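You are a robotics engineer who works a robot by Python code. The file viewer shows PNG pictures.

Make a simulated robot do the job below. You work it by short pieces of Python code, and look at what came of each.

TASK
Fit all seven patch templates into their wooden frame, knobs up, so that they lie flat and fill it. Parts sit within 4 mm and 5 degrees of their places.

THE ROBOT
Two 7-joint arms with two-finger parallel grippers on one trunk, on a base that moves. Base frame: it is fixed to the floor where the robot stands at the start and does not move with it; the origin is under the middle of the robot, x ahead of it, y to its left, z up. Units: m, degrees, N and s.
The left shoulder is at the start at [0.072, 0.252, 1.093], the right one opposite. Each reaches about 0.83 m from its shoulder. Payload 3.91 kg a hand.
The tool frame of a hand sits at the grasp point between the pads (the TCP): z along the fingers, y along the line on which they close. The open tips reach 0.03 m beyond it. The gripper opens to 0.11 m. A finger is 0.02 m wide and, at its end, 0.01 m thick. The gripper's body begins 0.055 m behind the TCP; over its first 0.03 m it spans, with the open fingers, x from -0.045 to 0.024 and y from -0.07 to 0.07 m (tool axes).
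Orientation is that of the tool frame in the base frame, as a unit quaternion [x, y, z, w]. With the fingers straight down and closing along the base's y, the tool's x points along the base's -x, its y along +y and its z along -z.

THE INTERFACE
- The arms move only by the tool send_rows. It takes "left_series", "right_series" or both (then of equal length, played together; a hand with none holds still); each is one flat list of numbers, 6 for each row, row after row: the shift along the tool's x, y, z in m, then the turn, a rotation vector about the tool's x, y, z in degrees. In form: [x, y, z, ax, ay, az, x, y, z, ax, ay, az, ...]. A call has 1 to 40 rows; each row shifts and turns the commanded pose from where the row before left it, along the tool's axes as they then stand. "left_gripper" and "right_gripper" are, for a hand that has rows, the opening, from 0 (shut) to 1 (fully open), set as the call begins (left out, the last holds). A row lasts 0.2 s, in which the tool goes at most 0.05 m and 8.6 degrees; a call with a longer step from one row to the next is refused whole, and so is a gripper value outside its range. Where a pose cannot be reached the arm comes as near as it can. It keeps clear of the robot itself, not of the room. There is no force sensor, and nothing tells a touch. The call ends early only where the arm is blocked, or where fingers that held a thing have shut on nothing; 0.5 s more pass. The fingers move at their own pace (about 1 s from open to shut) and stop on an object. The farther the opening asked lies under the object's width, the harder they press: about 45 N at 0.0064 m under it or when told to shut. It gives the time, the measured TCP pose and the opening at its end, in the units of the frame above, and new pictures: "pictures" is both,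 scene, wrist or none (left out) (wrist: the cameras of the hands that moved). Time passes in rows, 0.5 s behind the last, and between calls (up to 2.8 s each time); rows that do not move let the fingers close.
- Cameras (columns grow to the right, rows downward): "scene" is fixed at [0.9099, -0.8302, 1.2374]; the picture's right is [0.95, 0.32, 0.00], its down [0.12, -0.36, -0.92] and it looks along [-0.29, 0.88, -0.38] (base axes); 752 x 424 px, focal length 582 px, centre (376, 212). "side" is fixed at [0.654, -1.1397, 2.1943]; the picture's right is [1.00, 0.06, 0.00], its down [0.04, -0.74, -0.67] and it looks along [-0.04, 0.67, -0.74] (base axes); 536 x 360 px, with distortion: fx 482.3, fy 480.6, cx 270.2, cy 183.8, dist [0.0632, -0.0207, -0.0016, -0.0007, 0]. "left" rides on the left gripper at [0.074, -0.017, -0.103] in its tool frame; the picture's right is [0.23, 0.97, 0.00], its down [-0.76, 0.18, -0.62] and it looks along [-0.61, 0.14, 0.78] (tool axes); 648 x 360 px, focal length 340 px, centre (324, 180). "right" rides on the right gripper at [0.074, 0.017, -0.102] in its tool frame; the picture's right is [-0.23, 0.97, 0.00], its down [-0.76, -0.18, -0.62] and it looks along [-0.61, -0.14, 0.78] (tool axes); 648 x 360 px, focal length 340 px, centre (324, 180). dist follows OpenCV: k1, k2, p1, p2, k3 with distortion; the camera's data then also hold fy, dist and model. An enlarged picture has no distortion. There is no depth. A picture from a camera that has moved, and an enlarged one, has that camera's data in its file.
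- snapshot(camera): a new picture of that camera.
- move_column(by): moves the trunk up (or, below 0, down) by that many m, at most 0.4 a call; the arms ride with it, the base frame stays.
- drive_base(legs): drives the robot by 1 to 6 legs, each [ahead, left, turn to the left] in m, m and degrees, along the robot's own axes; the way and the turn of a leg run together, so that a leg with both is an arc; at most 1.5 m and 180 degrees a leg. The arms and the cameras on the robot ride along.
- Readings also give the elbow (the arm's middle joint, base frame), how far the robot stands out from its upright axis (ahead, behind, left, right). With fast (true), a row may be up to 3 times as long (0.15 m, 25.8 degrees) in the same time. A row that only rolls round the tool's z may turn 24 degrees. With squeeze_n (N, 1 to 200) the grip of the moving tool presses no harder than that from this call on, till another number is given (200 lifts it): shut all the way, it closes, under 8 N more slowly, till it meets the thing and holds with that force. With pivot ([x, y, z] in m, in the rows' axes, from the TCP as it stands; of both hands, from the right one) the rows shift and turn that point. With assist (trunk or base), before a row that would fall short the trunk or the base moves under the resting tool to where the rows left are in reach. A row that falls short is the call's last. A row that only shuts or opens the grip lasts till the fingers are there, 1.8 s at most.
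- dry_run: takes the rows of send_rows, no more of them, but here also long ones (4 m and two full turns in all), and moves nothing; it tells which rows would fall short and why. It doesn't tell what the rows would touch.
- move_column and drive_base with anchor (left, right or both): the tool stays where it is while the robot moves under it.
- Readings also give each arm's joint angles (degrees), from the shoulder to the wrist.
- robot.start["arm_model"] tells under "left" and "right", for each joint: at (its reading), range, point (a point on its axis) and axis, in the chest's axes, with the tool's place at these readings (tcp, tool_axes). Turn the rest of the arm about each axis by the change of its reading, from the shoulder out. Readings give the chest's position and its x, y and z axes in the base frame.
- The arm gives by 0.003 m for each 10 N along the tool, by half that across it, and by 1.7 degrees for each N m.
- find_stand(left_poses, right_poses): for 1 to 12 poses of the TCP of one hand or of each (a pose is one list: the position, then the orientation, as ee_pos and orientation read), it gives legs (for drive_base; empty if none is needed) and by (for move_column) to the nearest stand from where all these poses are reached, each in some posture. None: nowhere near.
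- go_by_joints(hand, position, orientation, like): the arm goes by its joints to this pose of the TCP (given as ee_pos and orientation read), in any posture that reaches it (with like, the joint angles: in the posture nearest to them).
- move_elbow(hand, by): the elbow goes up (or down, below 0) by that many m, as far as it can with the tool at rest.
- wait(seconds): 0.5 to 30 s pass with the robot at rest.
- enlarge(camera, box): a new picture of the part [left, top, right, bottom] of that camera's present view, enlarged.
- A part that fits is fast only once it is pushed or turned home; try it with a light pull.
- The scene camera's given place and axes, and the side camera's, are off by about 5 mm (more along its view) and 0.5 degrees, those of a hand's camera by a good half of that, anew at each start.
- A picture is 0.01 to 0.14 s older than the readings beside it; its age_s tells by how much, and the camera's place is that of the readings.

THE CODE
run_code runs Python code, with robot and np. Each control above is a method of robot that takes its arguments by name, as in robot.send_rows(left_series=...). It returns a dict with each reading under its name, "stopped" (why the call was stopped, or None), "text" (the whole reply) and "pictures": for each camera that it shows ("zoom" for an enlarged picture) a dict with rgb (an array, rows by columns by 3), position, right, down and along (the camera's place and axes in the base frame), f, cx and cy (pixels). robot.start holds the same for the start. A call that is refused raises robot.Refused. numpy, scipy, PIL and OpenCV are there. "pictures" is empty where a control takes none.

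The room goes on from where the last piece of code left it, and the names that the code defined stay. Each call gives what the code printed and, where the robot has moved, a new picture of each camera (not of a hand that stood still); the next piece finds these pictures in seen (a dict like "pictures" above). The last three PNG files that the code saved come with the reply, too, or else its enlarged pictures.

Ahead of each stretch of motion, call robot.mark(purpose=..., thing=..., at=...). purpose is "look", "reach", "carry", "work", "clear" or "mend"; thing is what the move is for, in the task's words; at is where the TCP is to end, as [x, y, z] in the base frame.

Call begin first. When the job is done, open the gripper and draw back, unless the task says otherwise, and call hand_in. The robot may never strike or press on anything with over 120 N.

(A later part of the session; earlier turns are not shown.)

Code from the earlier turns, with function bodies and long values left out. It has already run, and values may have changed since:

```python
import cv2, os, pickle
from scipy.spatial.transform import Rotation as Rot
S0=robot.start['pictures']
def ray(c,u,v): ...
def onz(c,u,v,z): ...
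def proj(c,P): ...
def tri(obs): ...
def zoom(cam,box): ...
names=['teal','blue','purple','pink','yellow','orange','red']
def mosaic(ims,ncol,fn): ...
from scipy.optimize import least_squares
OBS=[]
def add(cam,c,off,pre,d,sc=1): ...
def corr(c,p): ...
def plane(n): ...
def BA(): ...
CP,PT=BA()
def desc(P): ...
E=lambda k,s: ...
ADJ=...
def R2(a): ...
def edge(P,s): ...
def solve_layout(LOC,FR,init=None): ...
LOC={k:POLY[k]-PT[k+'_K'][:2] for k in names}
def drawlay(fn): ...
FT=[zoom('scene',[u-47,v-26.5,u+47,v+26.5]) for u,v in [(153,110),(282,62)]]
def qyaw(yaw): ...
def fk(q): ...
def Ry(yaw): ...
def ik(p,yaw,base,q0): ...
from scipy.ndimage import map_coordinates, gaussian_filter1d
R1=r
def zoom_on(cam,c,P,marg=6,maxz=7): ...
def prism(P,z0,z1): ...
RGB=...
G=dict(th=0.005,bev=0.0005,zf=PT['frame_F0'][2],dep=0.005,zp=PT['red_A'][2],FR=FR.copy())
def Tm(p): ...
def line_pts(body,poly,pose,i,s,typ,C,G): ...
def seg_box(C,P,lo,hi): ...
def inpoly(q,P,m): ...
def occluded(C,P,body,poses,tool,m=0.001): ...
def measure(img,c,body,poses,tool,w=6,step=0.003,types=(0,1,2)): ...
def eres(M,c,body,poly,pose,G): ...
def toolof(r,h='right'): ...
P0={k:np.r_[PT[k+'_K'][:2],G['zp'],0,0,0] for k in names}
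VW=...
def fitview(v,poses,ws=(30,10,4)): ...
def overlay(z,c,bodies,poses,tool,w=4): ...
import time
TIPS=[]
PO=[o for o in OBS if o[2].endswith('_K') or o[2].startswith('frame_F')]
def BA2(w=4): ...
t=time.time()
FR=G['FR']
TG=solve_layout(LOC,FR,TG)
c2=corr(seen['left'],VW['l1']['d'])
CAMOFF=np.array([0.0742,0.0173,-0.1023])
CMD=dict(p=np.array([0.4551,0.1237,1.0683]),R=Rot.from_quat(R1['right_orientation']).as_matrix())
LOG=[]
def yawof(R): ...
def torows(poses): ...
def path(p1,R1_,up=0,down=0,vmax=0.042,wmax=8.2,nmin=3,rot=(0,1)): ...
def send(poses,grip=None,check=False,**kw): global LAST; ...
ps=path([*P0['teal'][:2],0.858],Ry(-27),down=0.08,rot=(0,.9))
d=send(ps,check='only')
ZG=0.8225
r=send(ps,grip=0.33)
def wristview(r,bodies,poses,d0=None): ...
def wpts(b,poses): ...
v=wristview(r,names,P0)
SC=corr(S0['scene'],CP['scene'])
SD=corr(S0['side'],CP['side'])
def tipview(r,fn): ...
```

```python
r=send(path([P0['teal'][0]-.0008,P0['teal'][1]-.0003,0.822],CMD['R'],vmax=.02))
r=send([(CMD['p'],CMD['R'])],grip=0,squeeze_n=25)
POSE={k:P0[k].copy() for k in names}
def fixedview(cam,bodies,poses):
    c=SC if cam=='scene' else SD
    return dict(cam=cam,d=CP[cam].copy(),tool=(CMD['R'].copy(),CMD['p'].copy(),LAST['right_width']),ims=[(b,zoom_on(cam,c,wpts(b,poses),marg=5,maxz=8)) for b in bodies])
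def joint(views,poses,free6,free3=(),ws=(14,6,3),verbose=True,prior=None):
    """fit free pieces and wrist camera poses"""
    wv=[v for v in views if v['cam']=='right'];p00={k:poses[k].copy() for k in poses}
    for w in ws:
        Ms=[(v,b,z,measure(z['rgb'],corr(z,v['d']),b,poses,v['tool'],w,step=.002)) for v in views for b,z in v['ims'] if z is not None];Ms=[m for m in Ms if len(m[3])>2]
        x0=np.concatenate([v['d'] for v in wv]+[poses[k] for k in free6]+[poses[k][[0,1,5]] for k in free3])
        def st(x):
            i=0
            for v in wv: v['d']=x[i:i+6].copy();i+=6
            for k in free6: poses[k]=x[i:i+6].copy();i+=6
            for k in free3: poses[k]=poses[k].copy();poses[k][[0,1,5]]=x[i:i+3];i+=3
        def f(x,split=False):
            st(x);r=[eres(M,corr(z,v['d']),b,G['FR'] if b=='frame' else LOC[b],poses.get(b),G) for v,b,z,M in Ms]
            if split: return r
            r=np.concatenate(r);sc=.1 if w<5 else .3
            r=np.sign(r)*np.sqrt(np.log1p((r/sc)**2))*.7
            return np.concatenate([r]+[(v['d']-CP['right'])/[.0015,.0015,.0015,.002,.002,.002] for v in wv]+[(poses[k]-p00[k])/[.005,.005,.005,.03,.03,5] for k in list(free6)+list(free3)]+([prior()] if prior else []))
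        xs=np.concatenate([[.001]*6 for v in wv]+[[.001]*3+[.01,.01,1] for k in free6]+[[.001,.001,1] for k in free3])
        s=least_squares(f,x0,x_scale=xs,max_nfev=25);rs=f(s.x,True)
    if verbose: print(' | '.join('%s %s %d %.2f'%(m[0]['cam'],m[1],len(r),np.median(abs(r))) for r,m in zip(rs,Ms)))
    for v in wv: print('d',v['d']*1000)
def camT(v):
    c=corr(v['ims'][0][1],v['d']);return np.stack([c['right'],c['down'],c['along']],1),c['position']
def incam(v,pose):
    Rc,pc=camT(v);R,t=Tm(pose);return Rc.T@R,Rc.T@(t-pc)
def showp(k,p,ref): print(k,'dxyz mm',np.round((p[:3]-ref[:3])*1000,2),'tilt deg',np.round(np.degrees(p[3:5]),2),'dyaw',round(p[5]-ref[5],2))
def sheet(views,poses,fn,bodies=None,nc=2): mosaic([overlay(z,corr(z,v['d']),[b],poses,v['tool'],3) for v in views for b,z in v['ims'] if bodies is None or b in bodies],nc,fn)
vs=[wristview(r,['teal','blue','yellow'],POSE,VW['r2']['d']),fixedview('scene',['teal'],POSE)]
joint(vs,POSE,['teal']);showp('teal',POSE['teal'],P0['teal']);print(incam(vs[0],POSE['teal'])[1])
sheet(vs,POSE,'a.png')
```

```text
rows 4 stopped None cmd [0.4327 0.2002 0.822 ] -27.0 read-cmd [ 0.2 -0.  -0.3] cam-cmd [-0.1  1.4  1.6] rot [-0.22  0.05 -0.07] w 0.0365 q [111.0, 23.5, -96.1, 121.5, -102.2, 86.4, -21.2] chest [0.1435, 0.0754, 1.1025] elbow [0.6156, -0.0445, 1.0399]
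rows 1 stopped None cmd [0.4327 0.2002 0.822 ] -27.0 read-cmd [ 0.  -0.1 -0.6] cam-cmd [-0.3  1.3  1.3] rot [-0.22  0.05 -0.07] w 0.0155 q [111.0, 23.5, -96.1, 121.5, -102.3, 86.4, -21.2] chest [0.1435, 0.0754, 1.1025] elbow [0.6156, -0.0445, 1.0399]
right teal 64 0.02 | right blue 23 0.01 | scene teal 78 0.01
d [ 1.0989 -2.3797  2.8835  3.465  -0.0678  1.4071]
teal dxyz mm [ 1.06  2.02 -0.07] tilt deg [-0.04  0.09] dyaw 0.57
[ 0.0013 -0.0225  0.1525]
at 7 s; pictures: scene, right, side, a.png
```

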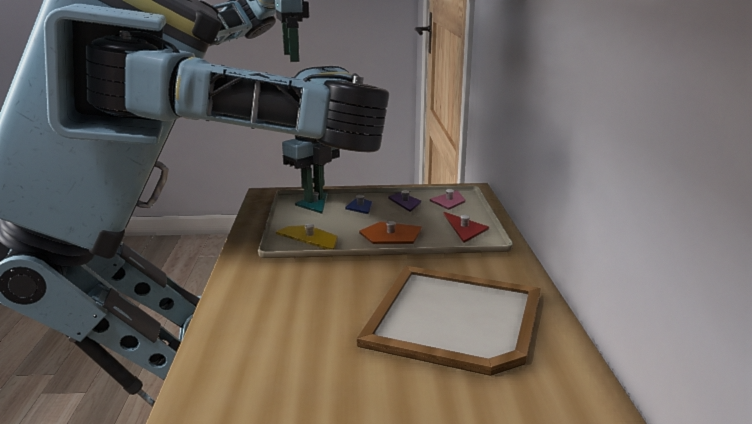

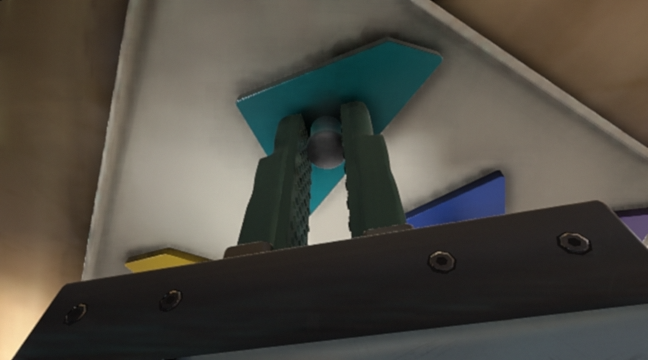

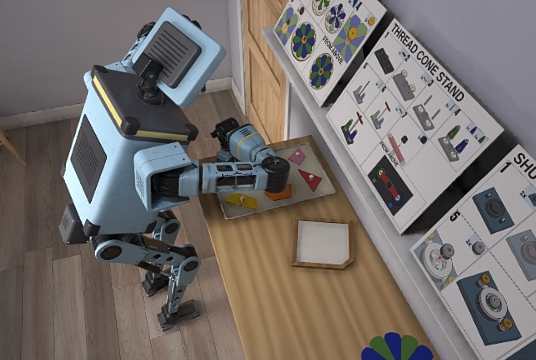

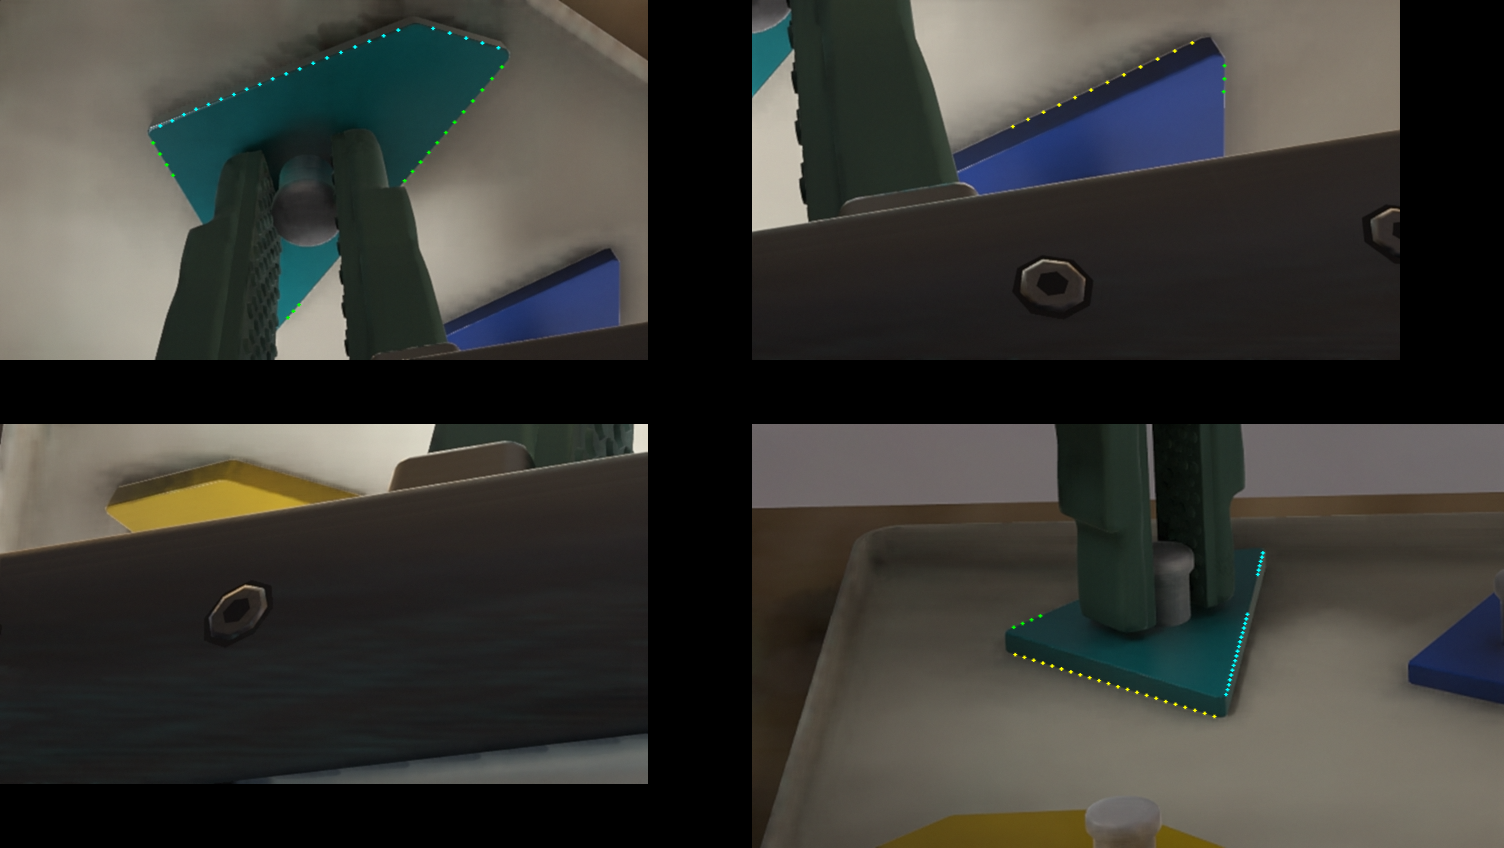

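```python
from scipy.optimize import minimize
PLACED=[]
ZIN=lambda:G['zf']-G['dep']+G['th']
def gaps(pl):
    out=[]
    for a,ea,b,eb in ADJ+[('orange','C','purple','A')]:
        if a not in pl or b not in pl: continue
        p,q=edge(pl[a],ea);u,v=edge(pl[b],eb);L=np.linalg.norm(v-u);d=(v-u)/L;n=np.array([d[1],-d[0]])
        if b=='frame': n=-n
        s0,s1=(p-u)@d,(q-u)@d;g0,g1=(p-u)@n,(q-u)@n
        out.append((a,b,[1000*(g0+(g1-g0)*(np.clip(s,0,L)-s0)/(s1-s0)) for s in (s0,s1)]))
    return out
def poly2(k,p): return LOC[k]@R2(p[-1]).T+p[:2]
def target(k,bias=0.2):
    fr=[n for n in names if n not in PLACED]
    def mk(x):
        pl={n:poly2(n,POSE[n]) for n in PLACED};pl['frame']=G['FR']
        for i,n in enumerate(fr): pl[n]=poly2(n,TG[n]+x[3*i:3*i+3]*[.001,.001,1])
        return pl
    def f(x):
        return np.concatenate([np.exp(-(np.array(g)+(bias if (k in(a,b) and (a not in fr or b not in fr)) else 0))/.5) for a,b,g in gaps(mk(x))])
    s=least_squares(f,np.zeros(3*len(fr)));i=fr.index(k);t=TG[k]+s.x[3*i:3*i+3]*[.001,.001,1]
    print('target',k,'off nominal',np.round(s.x[3*i:3*i+3],2),'least gap of all',round(min(min(g) for a,b,g in gaps(mk(s.x))),2))
    return np.r_[t[:2],ZIN(),0,0,t[2]]
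def showgaps(k,p):
    pl={n:poly2(n,POSE[n]) for n in PLACED};pl['frame']=G['FR'];pl[k]=poly2(k,p)
    print('gaps',[(b if a==k else a,np.round(g,2).tolist()) for a,b,g in gaps(pl) if k in(a,b)])
def topose(R,t,yawref=0):
    z=R[:,2];ax=np.cross([0,0,1],z);s=np.linalg.norm(ax);rv=ax/(s+1e-12)*np.arcsin(s)
    Rz=Rot.from_rotvec(rv).as_matrix().T@R;y=np.degrees(np.arctan2(Rz[1,0],Rz[0,0]));y=yawref+(y-yawref+180)%360-180
    return np.r_[t,rv[:2],y]
def cmd_for(k,goal,level=False):
    R,t=Tm(POSE[k]);Rg,tg=Tm(goal)
    dR=Rg@R.T if level else Rot.from_euler('z',goal[5]-POSE[k][5],degrees=True).as_matrix()
    return tg+dR@(CMD['p']-t),dR@CMD['R']
def carry(k,poses,**kw):
    R,t=Tm(POSE[k]);Rl=CMD['R'].T@R;tl=CMD['R'].T@(t-CMD['p'])
    r=send(poses,**kw);POSE[k]=topose(CMD['R']@Rl,CMD['p']+CMD['R']@tl,TG[k][2]);return r
INH={'teal':incam(vs[0],POSE['teal'])};KN0=INH['teal'][1].copy();YC=camT(vs[0])[0].T@CMD['R'][:,1]
CP['right']=np.array([.8,-1.5,2.3,3.5,-.4,1.0])/1000
k='teal';T=target(k);showgaps(k,T)
p1,Rr=cmd_for(k,T+[0,0,.011,0,0,0]);ps=path(p1,Rr,up=.08,down=.06,rot=(.08,.92))
print(np.array([p for p,_ in ps]))
d=send(ps,check='only')
if d.get('every row is in reach') is not None and 'every row' in d['text']:
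    robot.mark(purpose='carry',thing='teal patch template',at=[float(x) for x in cmd_for(k,T)[0]])
    r=carry(k,ps)
    def look(k,extra=(),free3=()):
        vs=[wristview(LAST,[k,'frame',*extra],POSE),fixedview('scene',[k,*free3],POSE),fixedview('side',[k,*free3],POSE)]
        vs[0]['ims'].append(('frame',vs[0]['ims'][0][1]))
        for v in vs[1:]: v['ims'].append(('frame',v['ims'][0][1]))
        return vs
    vs=look(k);joint(vs,POSE,[k],ws=(25,12,6,3));showp(k,POSE[k],T);showgaps(k,POSE[k]);print(incam(vs[0],POSE[k])[1]-INH[k][1]);sheet(vs,POSE,'a.png')
```

```text
target teal off nominal [-0.25 -0.3  -0.02] least gap of all 0.69
gaps [('frame', [0.79, 0.69]), ('frame', [0.82, 0.84])]
[[ 0.4328  0.2     0.8329]
 [ 0.4399  0.1908  0.856 ]
 [ 0.4614  0.1627  0.8718]
 [ 0.4847  0.1323  0.8793]
 [ 0.5083  0.1015  0.8837]
 [ 0.532   0.0706  0.8864]
 [ 0.5557  0.0396  0.8879]
 [ 0.5795  0.0086  0.8885]
 [ 0.6032 -0.0224  0.8883]
 [ 0.627  -0.0534  0.8872]
 [ 0.6507 -0.0844  0.8851]
 [ 0.6744 -0.1153  0.8818]
 [ 0.6979 -0.146   0.8762]
 [ 0.7206 -0.1756  0.8649]
 [ 0.7298 -0.1876  0.8463]
 [ 0.7301 -0.188   0.837 ]]
DRY every row is in reach
rows 16 stopped None cmd [ 0.7301 -0.188   0.837 ] -10.24 read-cmd [1. 1. 1.] cam-cmd [-0.3  1.2  1.8] rot [-0.12 -0.1  -0.32] w 0.0155 q [106.7, 89.5, -87.4, 103.6, -92.9, 79.5, -122.0] chest [0.1434, 0.0753, 1.1025] elbow [0.5056, -0.3884, 1.0882]
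right teal 52 0.05 | right frame 40 0.06 | right frame 31 0.05 | scene teal 74 0.04 | scene frame 37 0.04 | side teal 47 0.06 | side frame 83 0.11
d [ 1.1109  0.0101  4.0101  3.8746 -2.3647  6.0163]
teal dxyz mm [ 1.9  -1.84 12.81] tilt deg [ 0.65 -0.29] dyaw -0.47
gaps [('frame', [-0.77, -1.5]), ('frame', [3.08, 2.55])]
[-0.0002  0.0002 -0.0008]
at 11 s; pictures: scene, right, side, a.png
```

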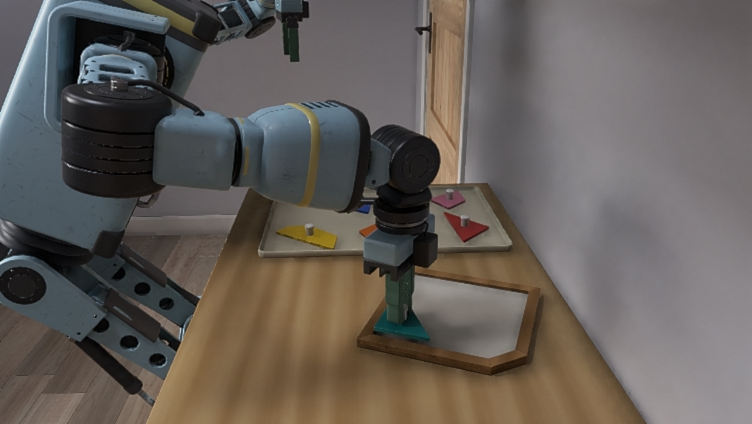

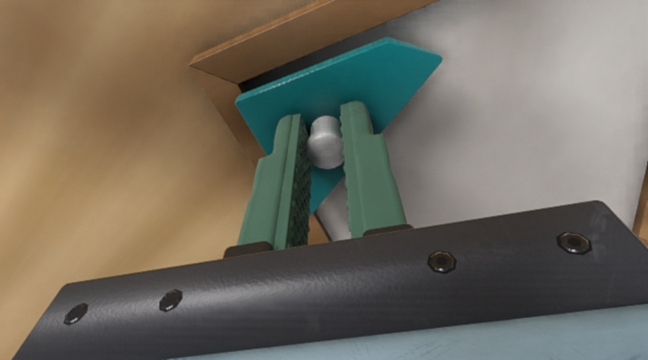

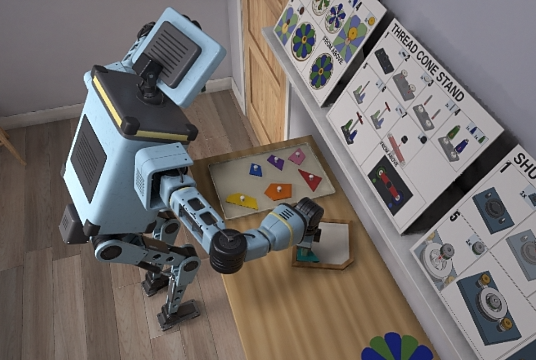

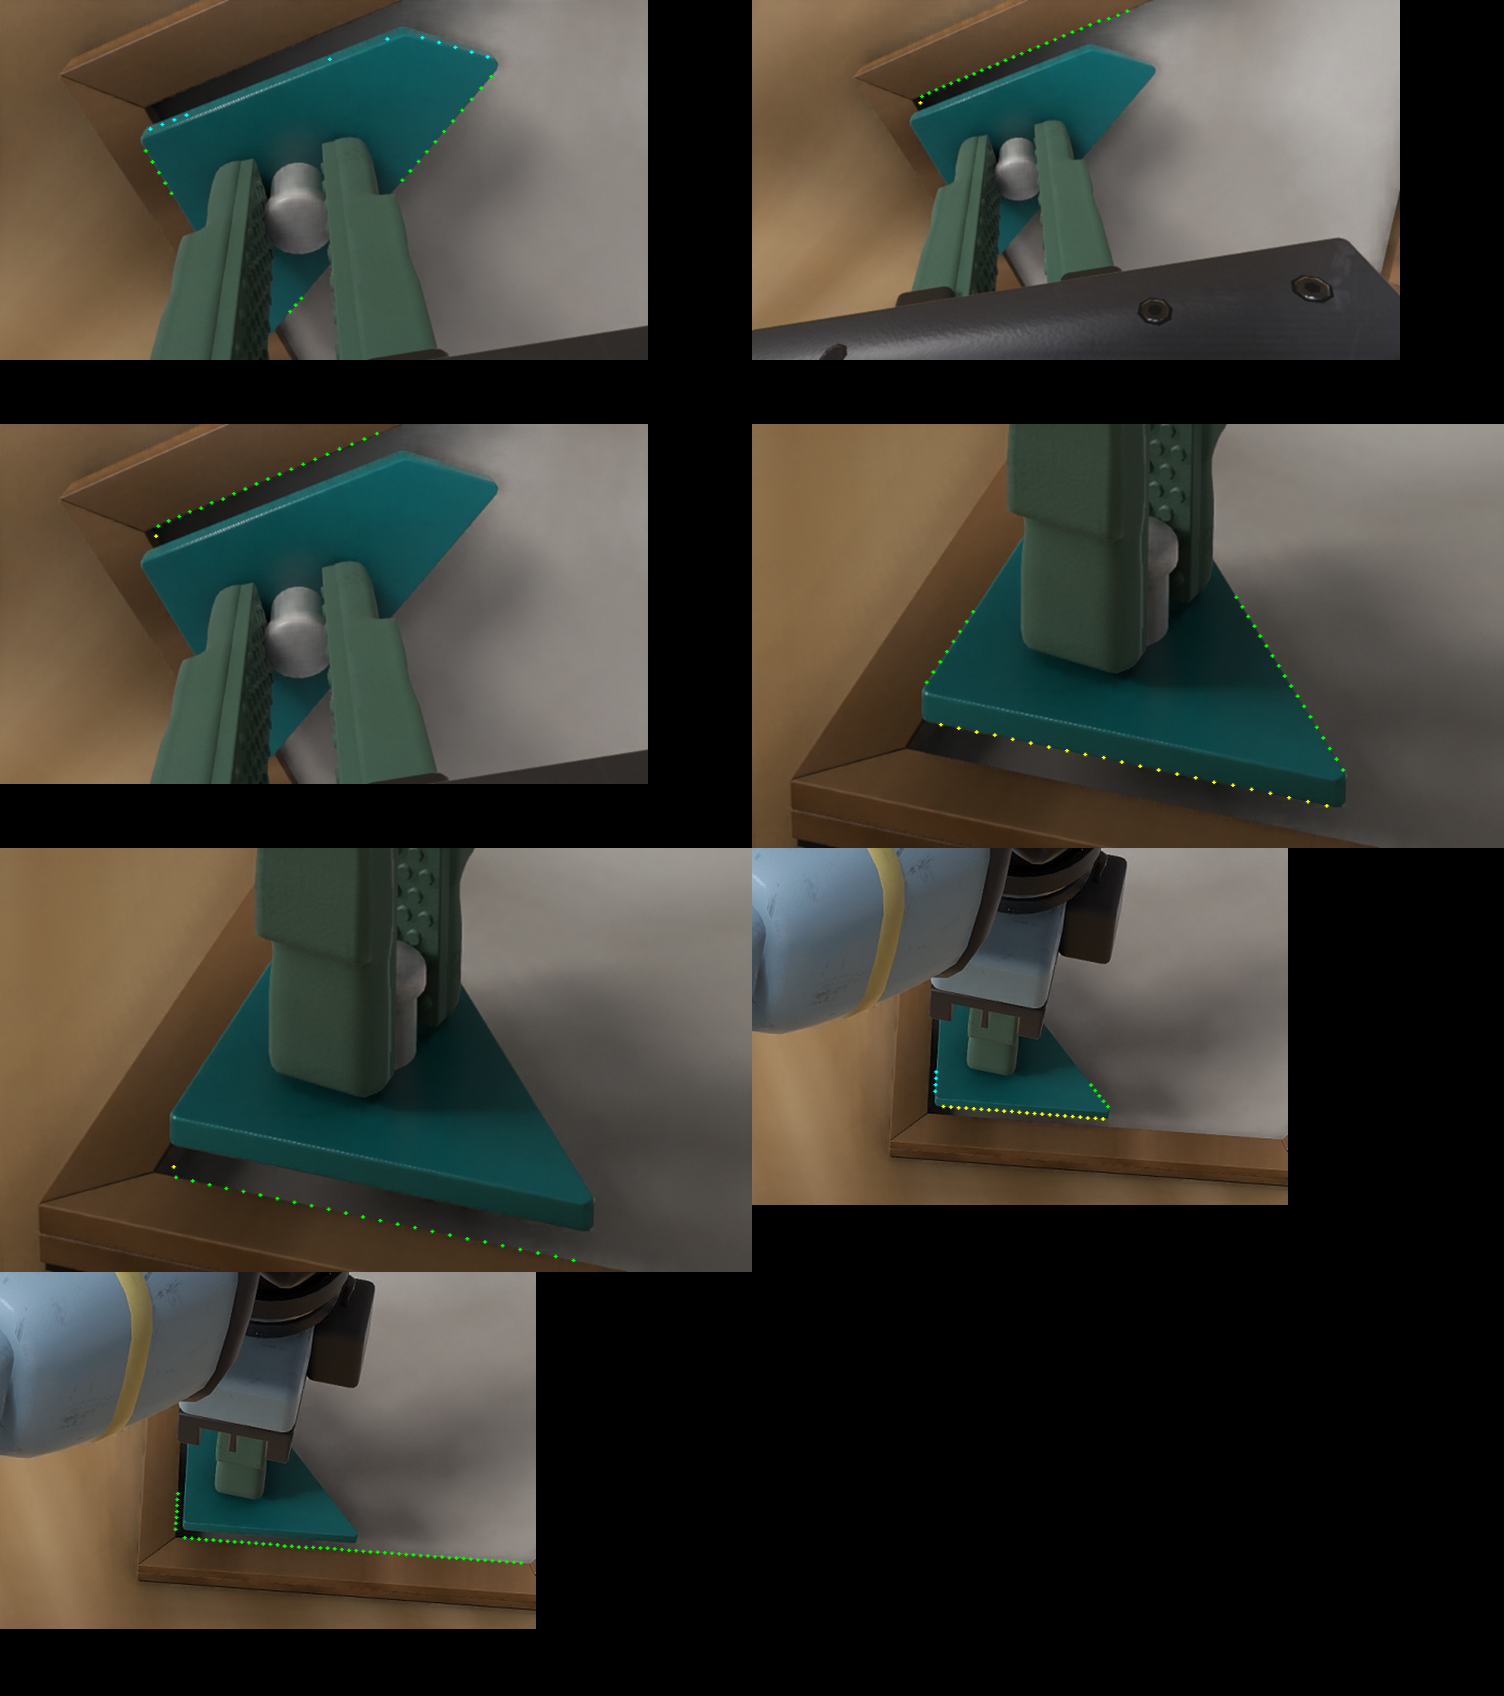

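```python
def measure(img,c,body,poses,tool,w=6,step=0.003,types=(0,1,2)):
    poly=G['FR'] if body=='frame' else LOC[body];I=[];S=[]
    for i in range(len(poly)):
        L=np.linalg.norm(poly[(i+1)%len(poly)]-poly[i]);n=max(3,int((L-.008)/step));S+=list(np.linspace(.004,L-.004,n)/L);I+=[i]*n
    I=np.array(I);S=np.array(S);C=c['position'];pose=poses.get(body)
    _,_,cs_=line_pts(body,poly,pose,I,S,np.zeros(len(I)),C,G)
    m0=cs_<0;m1=cs_>.2;m2=(cs_>=0)&(cs_<.4)&(body!='frame')
    typ=np.r_[np.zeros(m0.sum()),np.ones(m1.sum()),np.full(m2.sum(),2)];I=np.r_[I[m0],I[m1],I[m2]];S=np.r_[S[m0],S[m1],S[m2]]
    P,D,_=line_pts(body,poly,pose,I,S,typ,C,G)
    uv=proj(c,P);t=proj(c,P+D*.001)-uv;t/=np.linalg.norm(t,axis=1)[:,None];nn=np.c_[-t[:,1],t[:,0]]
    if body=='frame': nn=-nn
    H,W=img.shape[:2];mm=w+6
    ok=(uv[:,0]>mm)&(uv[:,0]<W-mm)&(uv[:,1]>mm)&(uv[:,1]<H-mm)&~occluded(C,P,body,poses,tool)&np.isin(typ,types)&((P-C)@c['along']>0)
    q=P+(C-P)*((G['zf']-P[:,2])/(C[2]-P[:,2]))[:,None]
    ok&=~(inpoly(P[:,:2],G['FR'],.002)&(P[:,2]<G['zf']-.0012)&~inpoly(q[:,:2],G['FR'],-.0006))
    ref=np.array(RGB[body],float);ref=ref/ref.sum();ch=ref-1/3
    xs=np.arange(-w-4,w+4.01,.25);out=[];f=img.astype(float)
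    for j in np.where(ok)[0]:
        q=uv[j]+xs[:,None,None]*nn[j]+np.arange(-3,4)[None,:,None]*t[j]-.5
        pr=np.stack([map_coordinates(f[...,a],[q[...,1],q[...,0]],order=1).mean(1) for a in range(3)],1)
        nc=pr/(pr.sum(1)[:,None]+1e-6)-1/3
        al=nc@ch/(ch@ch);pe=np.linalg.norm(nc-al[:,None]*ch,axis=1)/np.linalg.norm(ch)
        sg=np.clip(np.minimum(al,1.2)-pe,0,1.2)
        if typ[j]==2: sg=sg*pr.sum(1)/pr[:8].sum(1).mean()
        g=-gaussian_filter1d(sg,4,order=1);g[np.abs(xs)>w]=0;k=g.argmax()
        if abs(xs[k])>=w or sg[max(k-12,0)]-sg[min(k+12,len(xs)-1)]<(.4 if typ[j]==2 else .27): continue
        if typ[j]!=2:
            gm=np.linalg.norm(gaussian_filter1d(pr,2.5,axis=0,order=1),axis=1);gm[np.abs(xs-xs[k])>1.5]=0;k=gm.argmax()
        out.append((I[j],S[j],typ[j],*(uv[j]+xs[k]*nn[j])))
    return np.array(out).reshape(-1,5)
GR={'teal':toolof(LOG[2][2])[0]}
def heldprior(k,v,sp=.0002,sa=.003):
    tilt=topose(toolof(LAST)[0]@GR[k].T,np.zeros(3))[3:5]
    def f():
        R,t=incam(v,POSE[k])
        return np.r_[(t-INH[k][1])/sp,Rot.from_matrix(R@INH[k][0].T).as_rotvec()/sa,(POSE[k][3:5]-tilt)/.0015]
    return f
def held(k,vs,ws=(25,12,6,3),free3=()):
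    joint(vs,POSE,[k],free3,ws=ws,prior=heldprior(k,vs[0]));showp(k,POSE[k],T);showgaps(k,POSE[k]);print('prior res',np.round(heldprior(k,vs[0])(),1))
held(k,vs,(8,4,3))
sheet(vs,POSE,'a.png',[k])
```

```text
right teal 70 0.05 | right frame 40 0.08 | right frame 31 0.06 | scene teal 74 0.08 | scene frame 37 0.04 | side teal 47 0.10 | side frame 83 0.11
d [ 0.7677 -0.0815  3.9153  2.915  -0.7781  6.3192]
teal dxyz mm [ 2.02 -1.84 12.66] tilt deg [ 0.17 -0.12] dyaw -0.53
gaps [('frame', [-0.74, -1.54]), ('frame', [3.23, 2.64])]
prior res [-0.5  0.5 -2.5 -0.2  1.2  0.4  0.7 -0.3]
at 11 s; pictures: a.png
```

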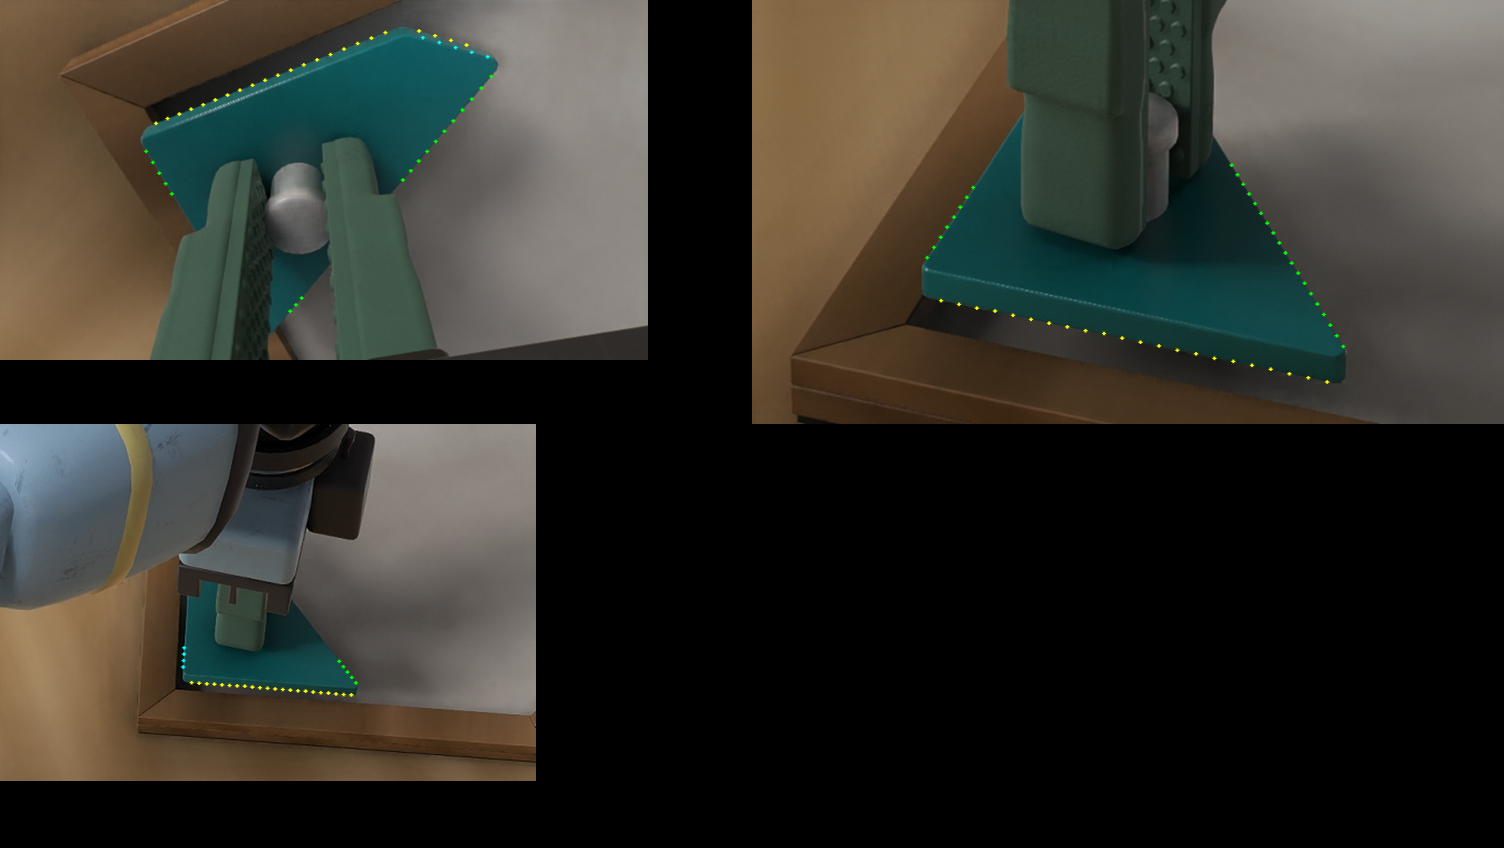

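```python
p1,Rr=cmd_for(k,T+[0,0,.0068,0,0,0]);r=carry(k,path(p1,Rr,nmin=2))
vs=look(k);held(k,vs,(12,6,3));sheet(vs,POSE,'a.png',[k])
```

```text
rows 2 stopped None cmd [ 0.7281 -0.1862  0.8311] -9.71 read-cmd [-1.4  0.7  0.7] cam-cmd [0.5 3.  0.7] rot [-0.34  0.03 -0.27] w 0.0155 q [105.9, 89.4, -87.8, 104.1, -93.4, 78.4, -121.8] chest [0.1435, 0.0754, 1.1025] elbow [0.5033, -0.3889, 1.0857]
right teal 69 0.04 | right frame 46 0.07 | right frame 33 0.14 | scene teal 74 0.05 | scene frame 41 0.04 | side teal 47 0.07 | side frame 72 0.11
d [-0.5114 -1.1238  3.5168  2.4921  1.3548  0.1593]
teal dxyz mm [-0.55  0.77  5.26] tilt deg [-0.06  0.  ] dyaw 0.18
gaps [('frame', [1.46, 1.6]), ('frame', [0.13, 0.36])]
prior res [-0.2  0.3 -1.9  0.2  1.2  0.1  0.6 -0.5]
at 12 s; pictures: scene, right, side, a.png
```

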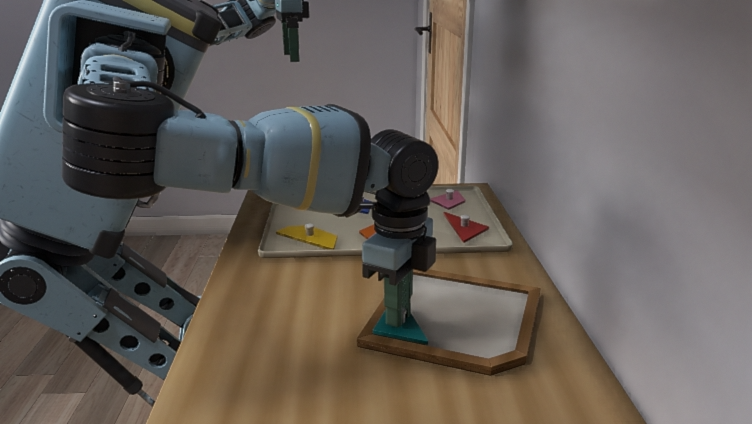

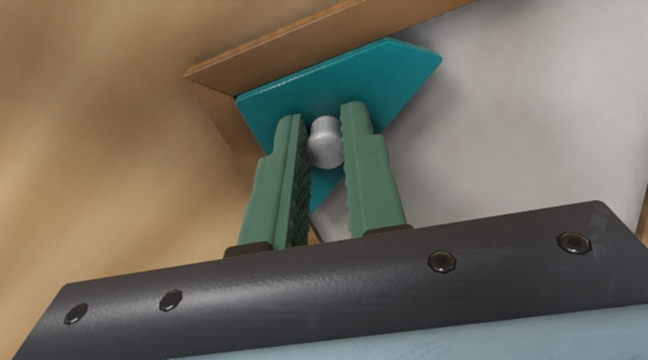

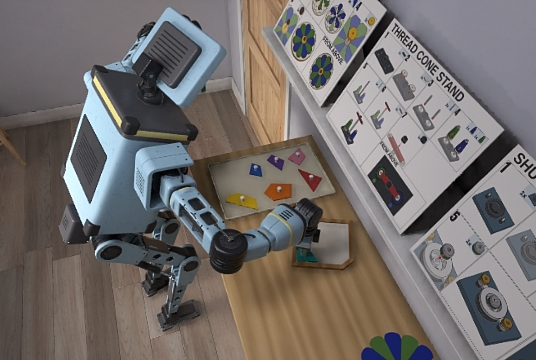

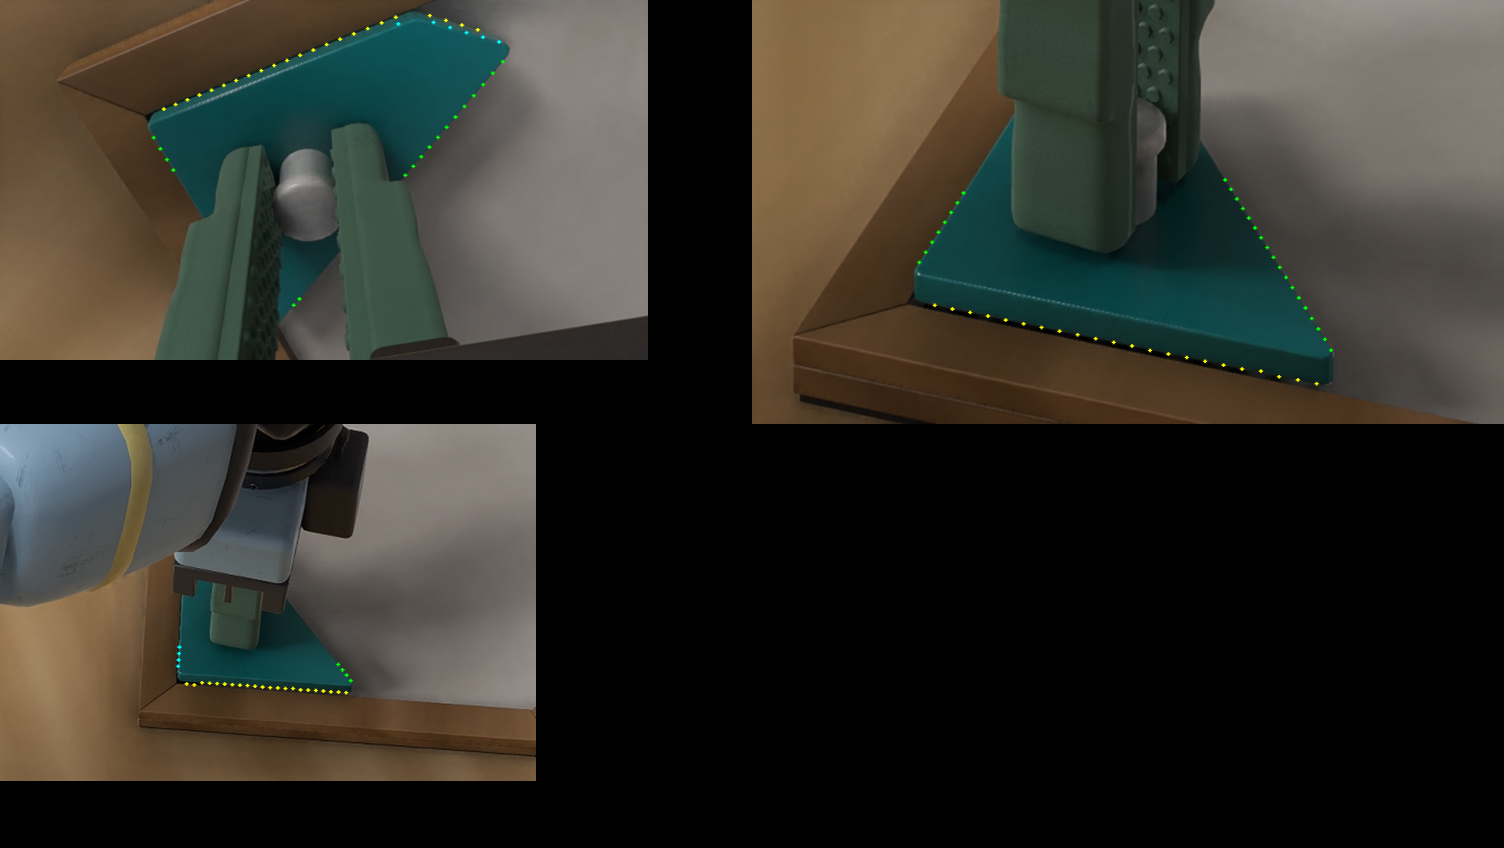

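```python
vs=look(k);held(k,vs,(12,6,3));print(vs[0]['ims'][0][1]['position'],LAST['pictures']['right']['position'],[l[2]['clock'] for l in LOG])
```

```text
right teal 69 0.03 | right frame 46 0.06 | right frame 34 0.18 | scene teal 74 0.05 | scene frame 38 0.04 | side teal 47 0.06 | side frame 72 0.11
d [-0.6003 -1.0744  3.4327  2.4654  1.3172  0.3346]
teal dxyz mm [-0.6   0.69  5.37] tilt deg [-0.06 -0.01] dyaw 0.19
gaps [('frame', [1.37, 1.53]), ('frame', [0.08, 0.32])]
prior res [-0.1  0.3 -1.9  0.1  1.3  0.1  0.6 -0.6]
[ 0.6584 -0.1536  0.9341] [ 0.6584 -0.1536  0.9341] [4.7, 5.9, 7.3, 10.9, 11.7]
at 12 s; pictures: 102_zoom.png, 103_zoom.png, 104_zoom.png
```

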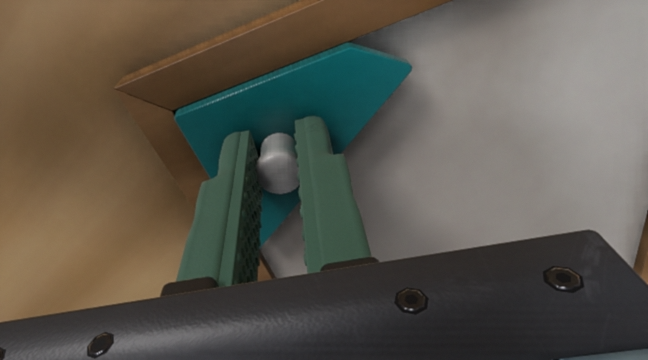

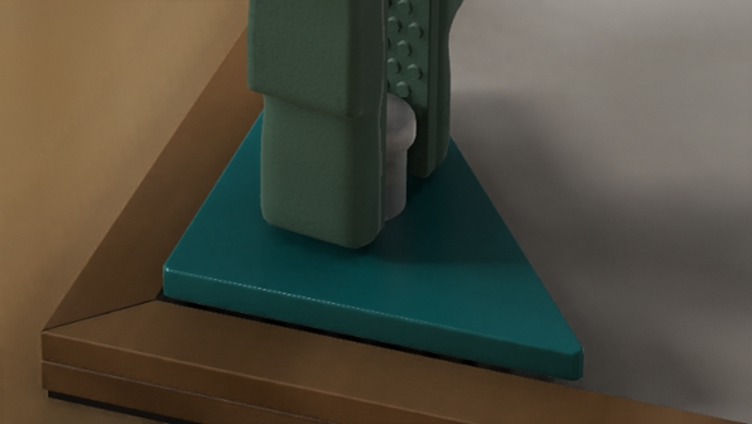

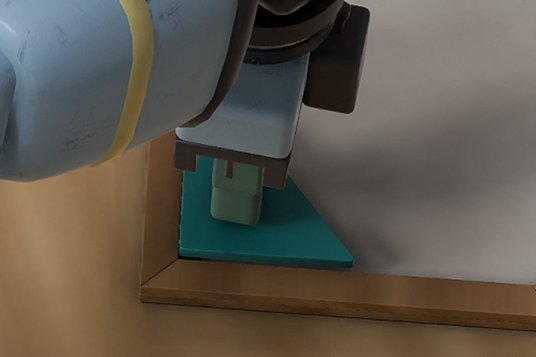

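```python
def fine(p1,Rr,fr=(.45,.85,1),fz=None):
    p0,R0=CMD['p'],CMD['R'];rv=Rot.from_matrix(R0.T@Rr).as_rotvec();fz=fz or fr
    return [(p0+(p1-p0)*[a,a,b],R0@Rot.from_rotvec(rv*a).as_matrix()) for a,b in zip(fr,fz)]
p1,Rr=cmd_for(k,T+[-.0001,0,.0001,0,0,0]);print((p1-CMD['p'])*1000);r=carry(k,fine(p1,Rr))
vs=look(k);held(k,vs,(10,5,3));sheet(vs,POSE,'a.png',[k])
```

```text
[ 0.4969 -0.6856 -5.2658]
rows 3 stopped None cmd [ 0.7286 -0.1869  0.8259] -9.9 read-cmd [ 1.8  0.3 -0.7] cam-cmd [2.2 0.9 0.4] rot [-0.24 -0.09 -0.08] w 0.0155 q [105.3, 89.1, -88.1, 103.5, -93.5, 77.5, -122.1] chest [0.1435, 0.0754, 1.1025] elbow [0.5046, -0.388, 1.0839]
right teal 64 0.06 | right frame 45 0.06 | right frame 37 0.05 | scene teal 40 0.02 | scene frame 50 0.04 | side teal 13 0.27 | side frame 79 0.22
d [ 0.2439 -1.7749  2.1831  2.9212 -0.1876  1.8698]
teal dxyz mm [ 0.73 -0.28  0.35] tilt deg [-0.03 -0.06] dyaw 0.05
gaps [('frame', [0.5, 0.48]), ('frame', [1.53, 1.62])]
prior res [-0.3  0.5 -1.9 -0.5  0.4  0.3 -0.2  0.2]
at 12 s; pictures: scene, right, side, a.png
```

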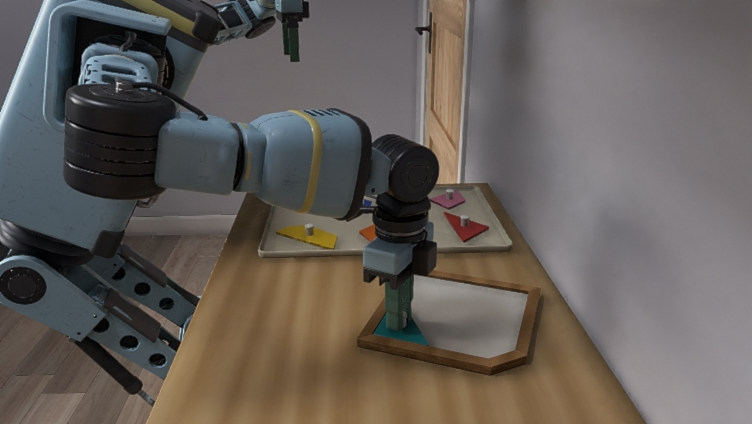

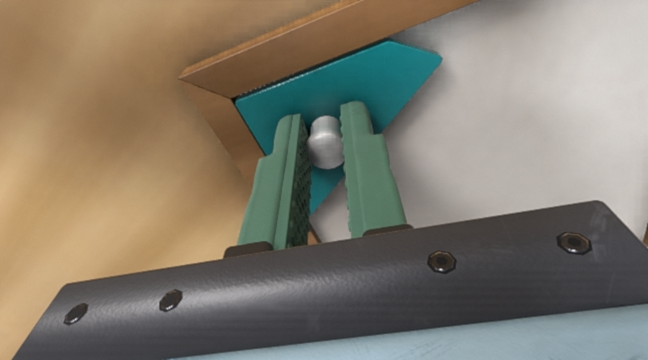

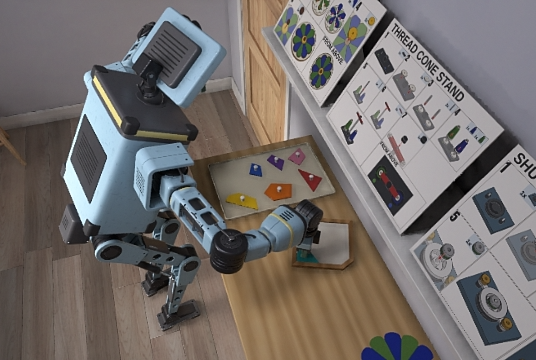

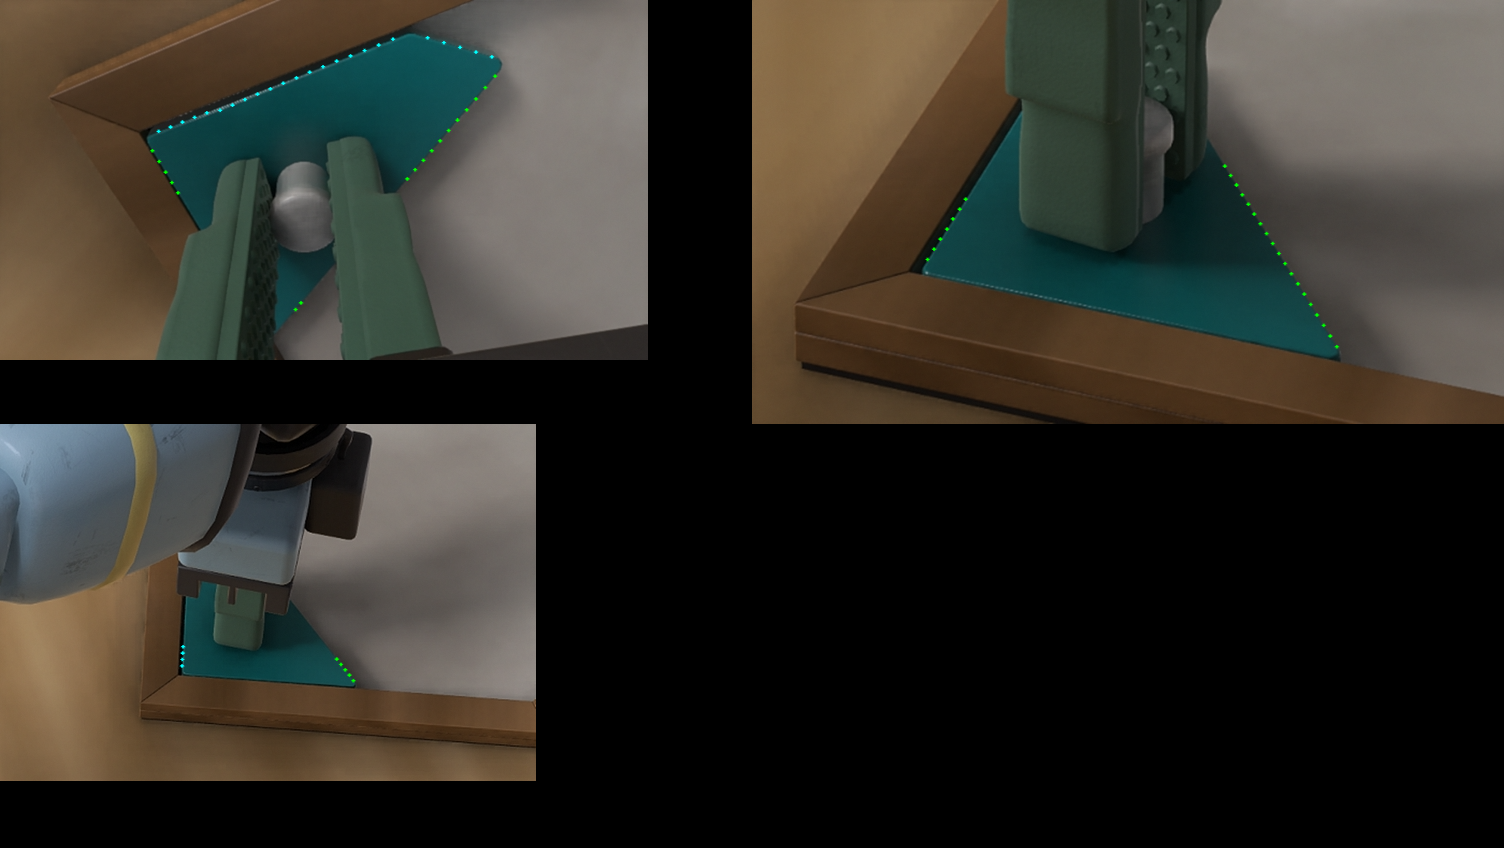

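```python
b4=POSE[k].copy();dp=np.array([-.0006,.0001,-.0003])
r=carry(k,[(CMD['p']+dp,CMD['R'])])
vs=look(k);held(k,vs,(10,5,3));print('moved',(POSE[k]-b4)[:3]*1000);sheet(vs[:2],POSE,'a.png',[k])
```

```text
rows 1 stopped None cmd [ 0.728  -0.1868  0.8256] -9.9 read-cmd [0.8 1.4 0.2] cam-cmd [-0.8  2.   0.7] rot [-0.24 -0.09 -0.08] w 0.0155 q [105.3, 89.3, -88.1, 103.7, -93.5, 77.4, -122.1] chest [0.1435, 0.0754, 1.1025] elbow [0.5053, -0.3868, 1.0876]
right teal 64 0.06 | right frame 46 0.05 | right frame 33 0.07 | scene teal 40 0.04 | scene frame 50 0.04 | side teal 13 0.09 | side frame 79 0.11
d [ 0.1382  0.3864  4.1458  2.9409 -0.1971  2.5919]
teal dxyz mm [-0.12 -0.54  0.28] tilt deg [-0.03 -0.07] dyaw 0.03
gaps [('frame', [0.23, 0.17]), ('frame', [0.7, 0.76])]
prior res [-0.3  0.5 -1.9 -0.   0.6  0.4 -0.2  0.1]
moved [-0.8518 -0.2534 -0.0725]
at 13 s; pictures: scene, side, a.png
```

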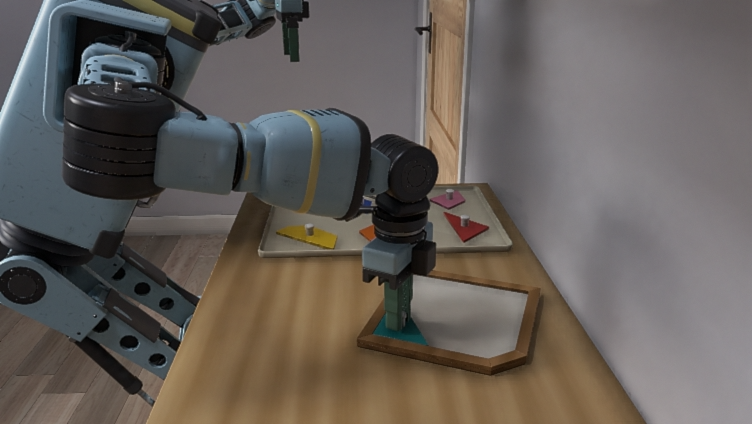

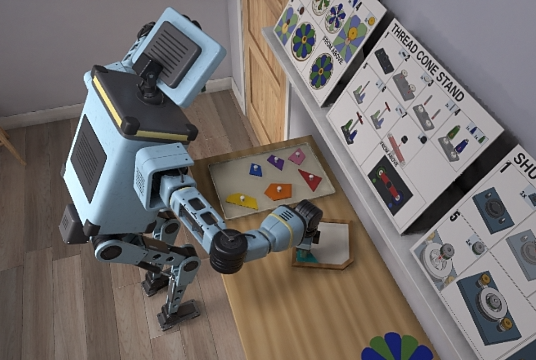

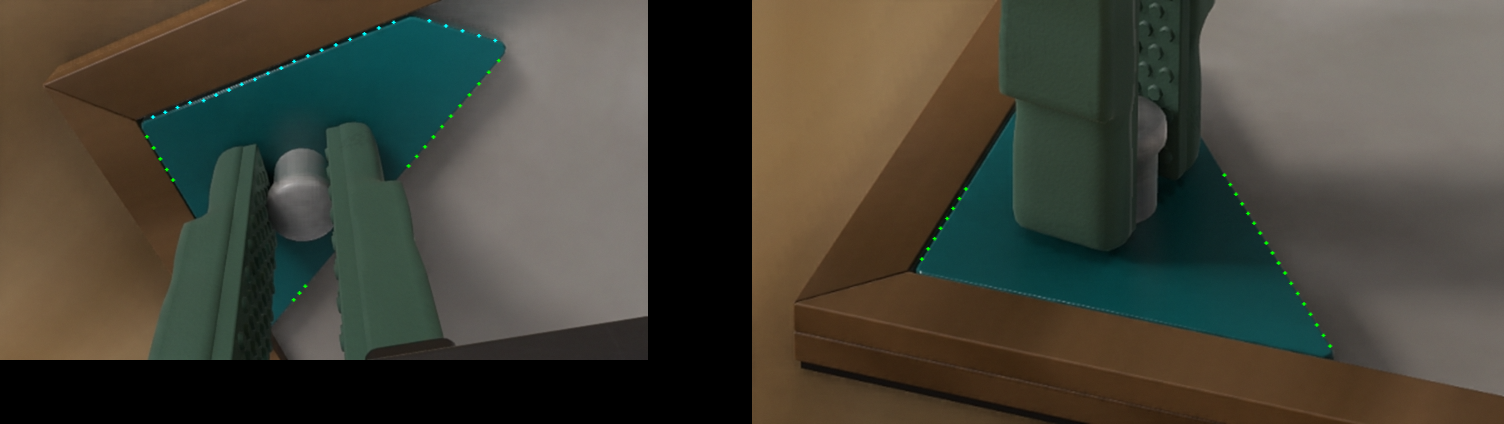

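```python
XC=camT(vs[0])[0].T@CMD['R'][:,0];KN=incam(vs[0],POSE[k])[1]+0.002*XC
CP['right']=np.array([.4,-1.0,2.9,3.0,-.3,1.5])/1000
OFFT=np.array([.0003,.0025,0]);OFFF=np.array([.001,.0015,.0007])
def release(k):
    robot.mark(purpose='clear',thing=k+' patch template',at=[float(x) for x in CMD['p']])
    send([(CMD['p'],CMD['R'])],grip=0.31);PLACED.append(k);POSE[k][2:5]=[ZIN(),0,0]
def approach(k,yaw):
    ps=path(np.r_[P0[k][:2],0.848]-OFFT,Ry(yaw),up=.075,down=.04,rot=(.04,.95))
    d=robot.dry_run(right_series=torows(ps));assert 'every row' in d['text'],d['text']
    robot.mark(purpose='reach',thing=k+' patch template',at=[float(x) for x in np.r_[P0[k][:2],.822]-OFFT])
    r=send(ps)
    v=wristview(r,[n for n in names if n not in PLACED],POSE);v['there']=[n for n in names if n not in PLACED];joint([v],POSE,[],ws=(25,12,6,3));VW['h'+k]=v
    Rc,pc=camT(v);dp=POSE[k][:3]-(pc+Rc@KN);print('to grasp',dp*1000)
    return v,dp
def checkplaced(fn=None,ks=None):
    ks=ks or PLACED
    vs=[fixedview('scene',ks,POSE),fixedview('side',ks,POSE)]
    for v in vs: v['ims']+=[('frame',z) for b,z in v['ims'][-1:]]
    joint(vs,POSE,[],ks,ws=(6,3))
    for n in ks: showp(n,POSE[n],np.r_[TG[n][:2],ZIN(),0,0,TG[n][2]]);showgaps(n,POSE[n])
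    if fn: mosaic([zoom('scene',[352,262,548,378])['rgb'],zoom('side',[325-42,245-28,325+42,245+28])['rgb']],2,fn)
    return vs
release('teal');k='yellow';v,dp=approach(k,60);checkplaced('b.png');sheet([v],POSE,'a.png',[k,'orange'])
```

```text
rows 1 stopped None cmd [ 0.728  -0.1868  0.8256] -9.9 read-cmd [0.8 1.4 0.2] cam-cmd [-0.9  1.9  0.7] rot [-0.24 -0.09 -0.08] w 0.0346 q [105.3, 89.3, -88.1, 103.7, -93.5, 77.4, -122.1] chest [0.1435, 0.0754, 1.1025] elbow [0.5053, -0.3868, 1.0876]
rows 12 stopped None cmd [0.4921 0.0481 0.848 ] 60.0 read-cmd [ 0.4 -1.5  1.1] cam-cmd [0.1 0.2 1.1] rot [0.1  0.06 0.  ] w 0.0346 q [106.1, 57.2, -87.5, 141.6, -102.1, 90.1, -122.7] chest [0.1435, 0.0753, 1.1022] elbow [0.6073, -0.2396, 1.0434]
right yellow 121 0.02
d [-0.5535 -0.8149  3.1626  2.1329  0.5705  3.6029]
to grasp [  0.2615   1.9229 -26.8614]
scene teal 85 0.02 | scene frame 52 0.09 | side teal 85 0.01 | side frame 134 0.22
teal dxyz mm [-0.56 -0.41  0.  ] tilt deg [0. 0.] dyaw 0.13
gaps [('frame', [0.6, 0.72]), ('frame', [0.41, 0.62])]
at 16 s; pictures: scene, right, side, b.png, a.png
```

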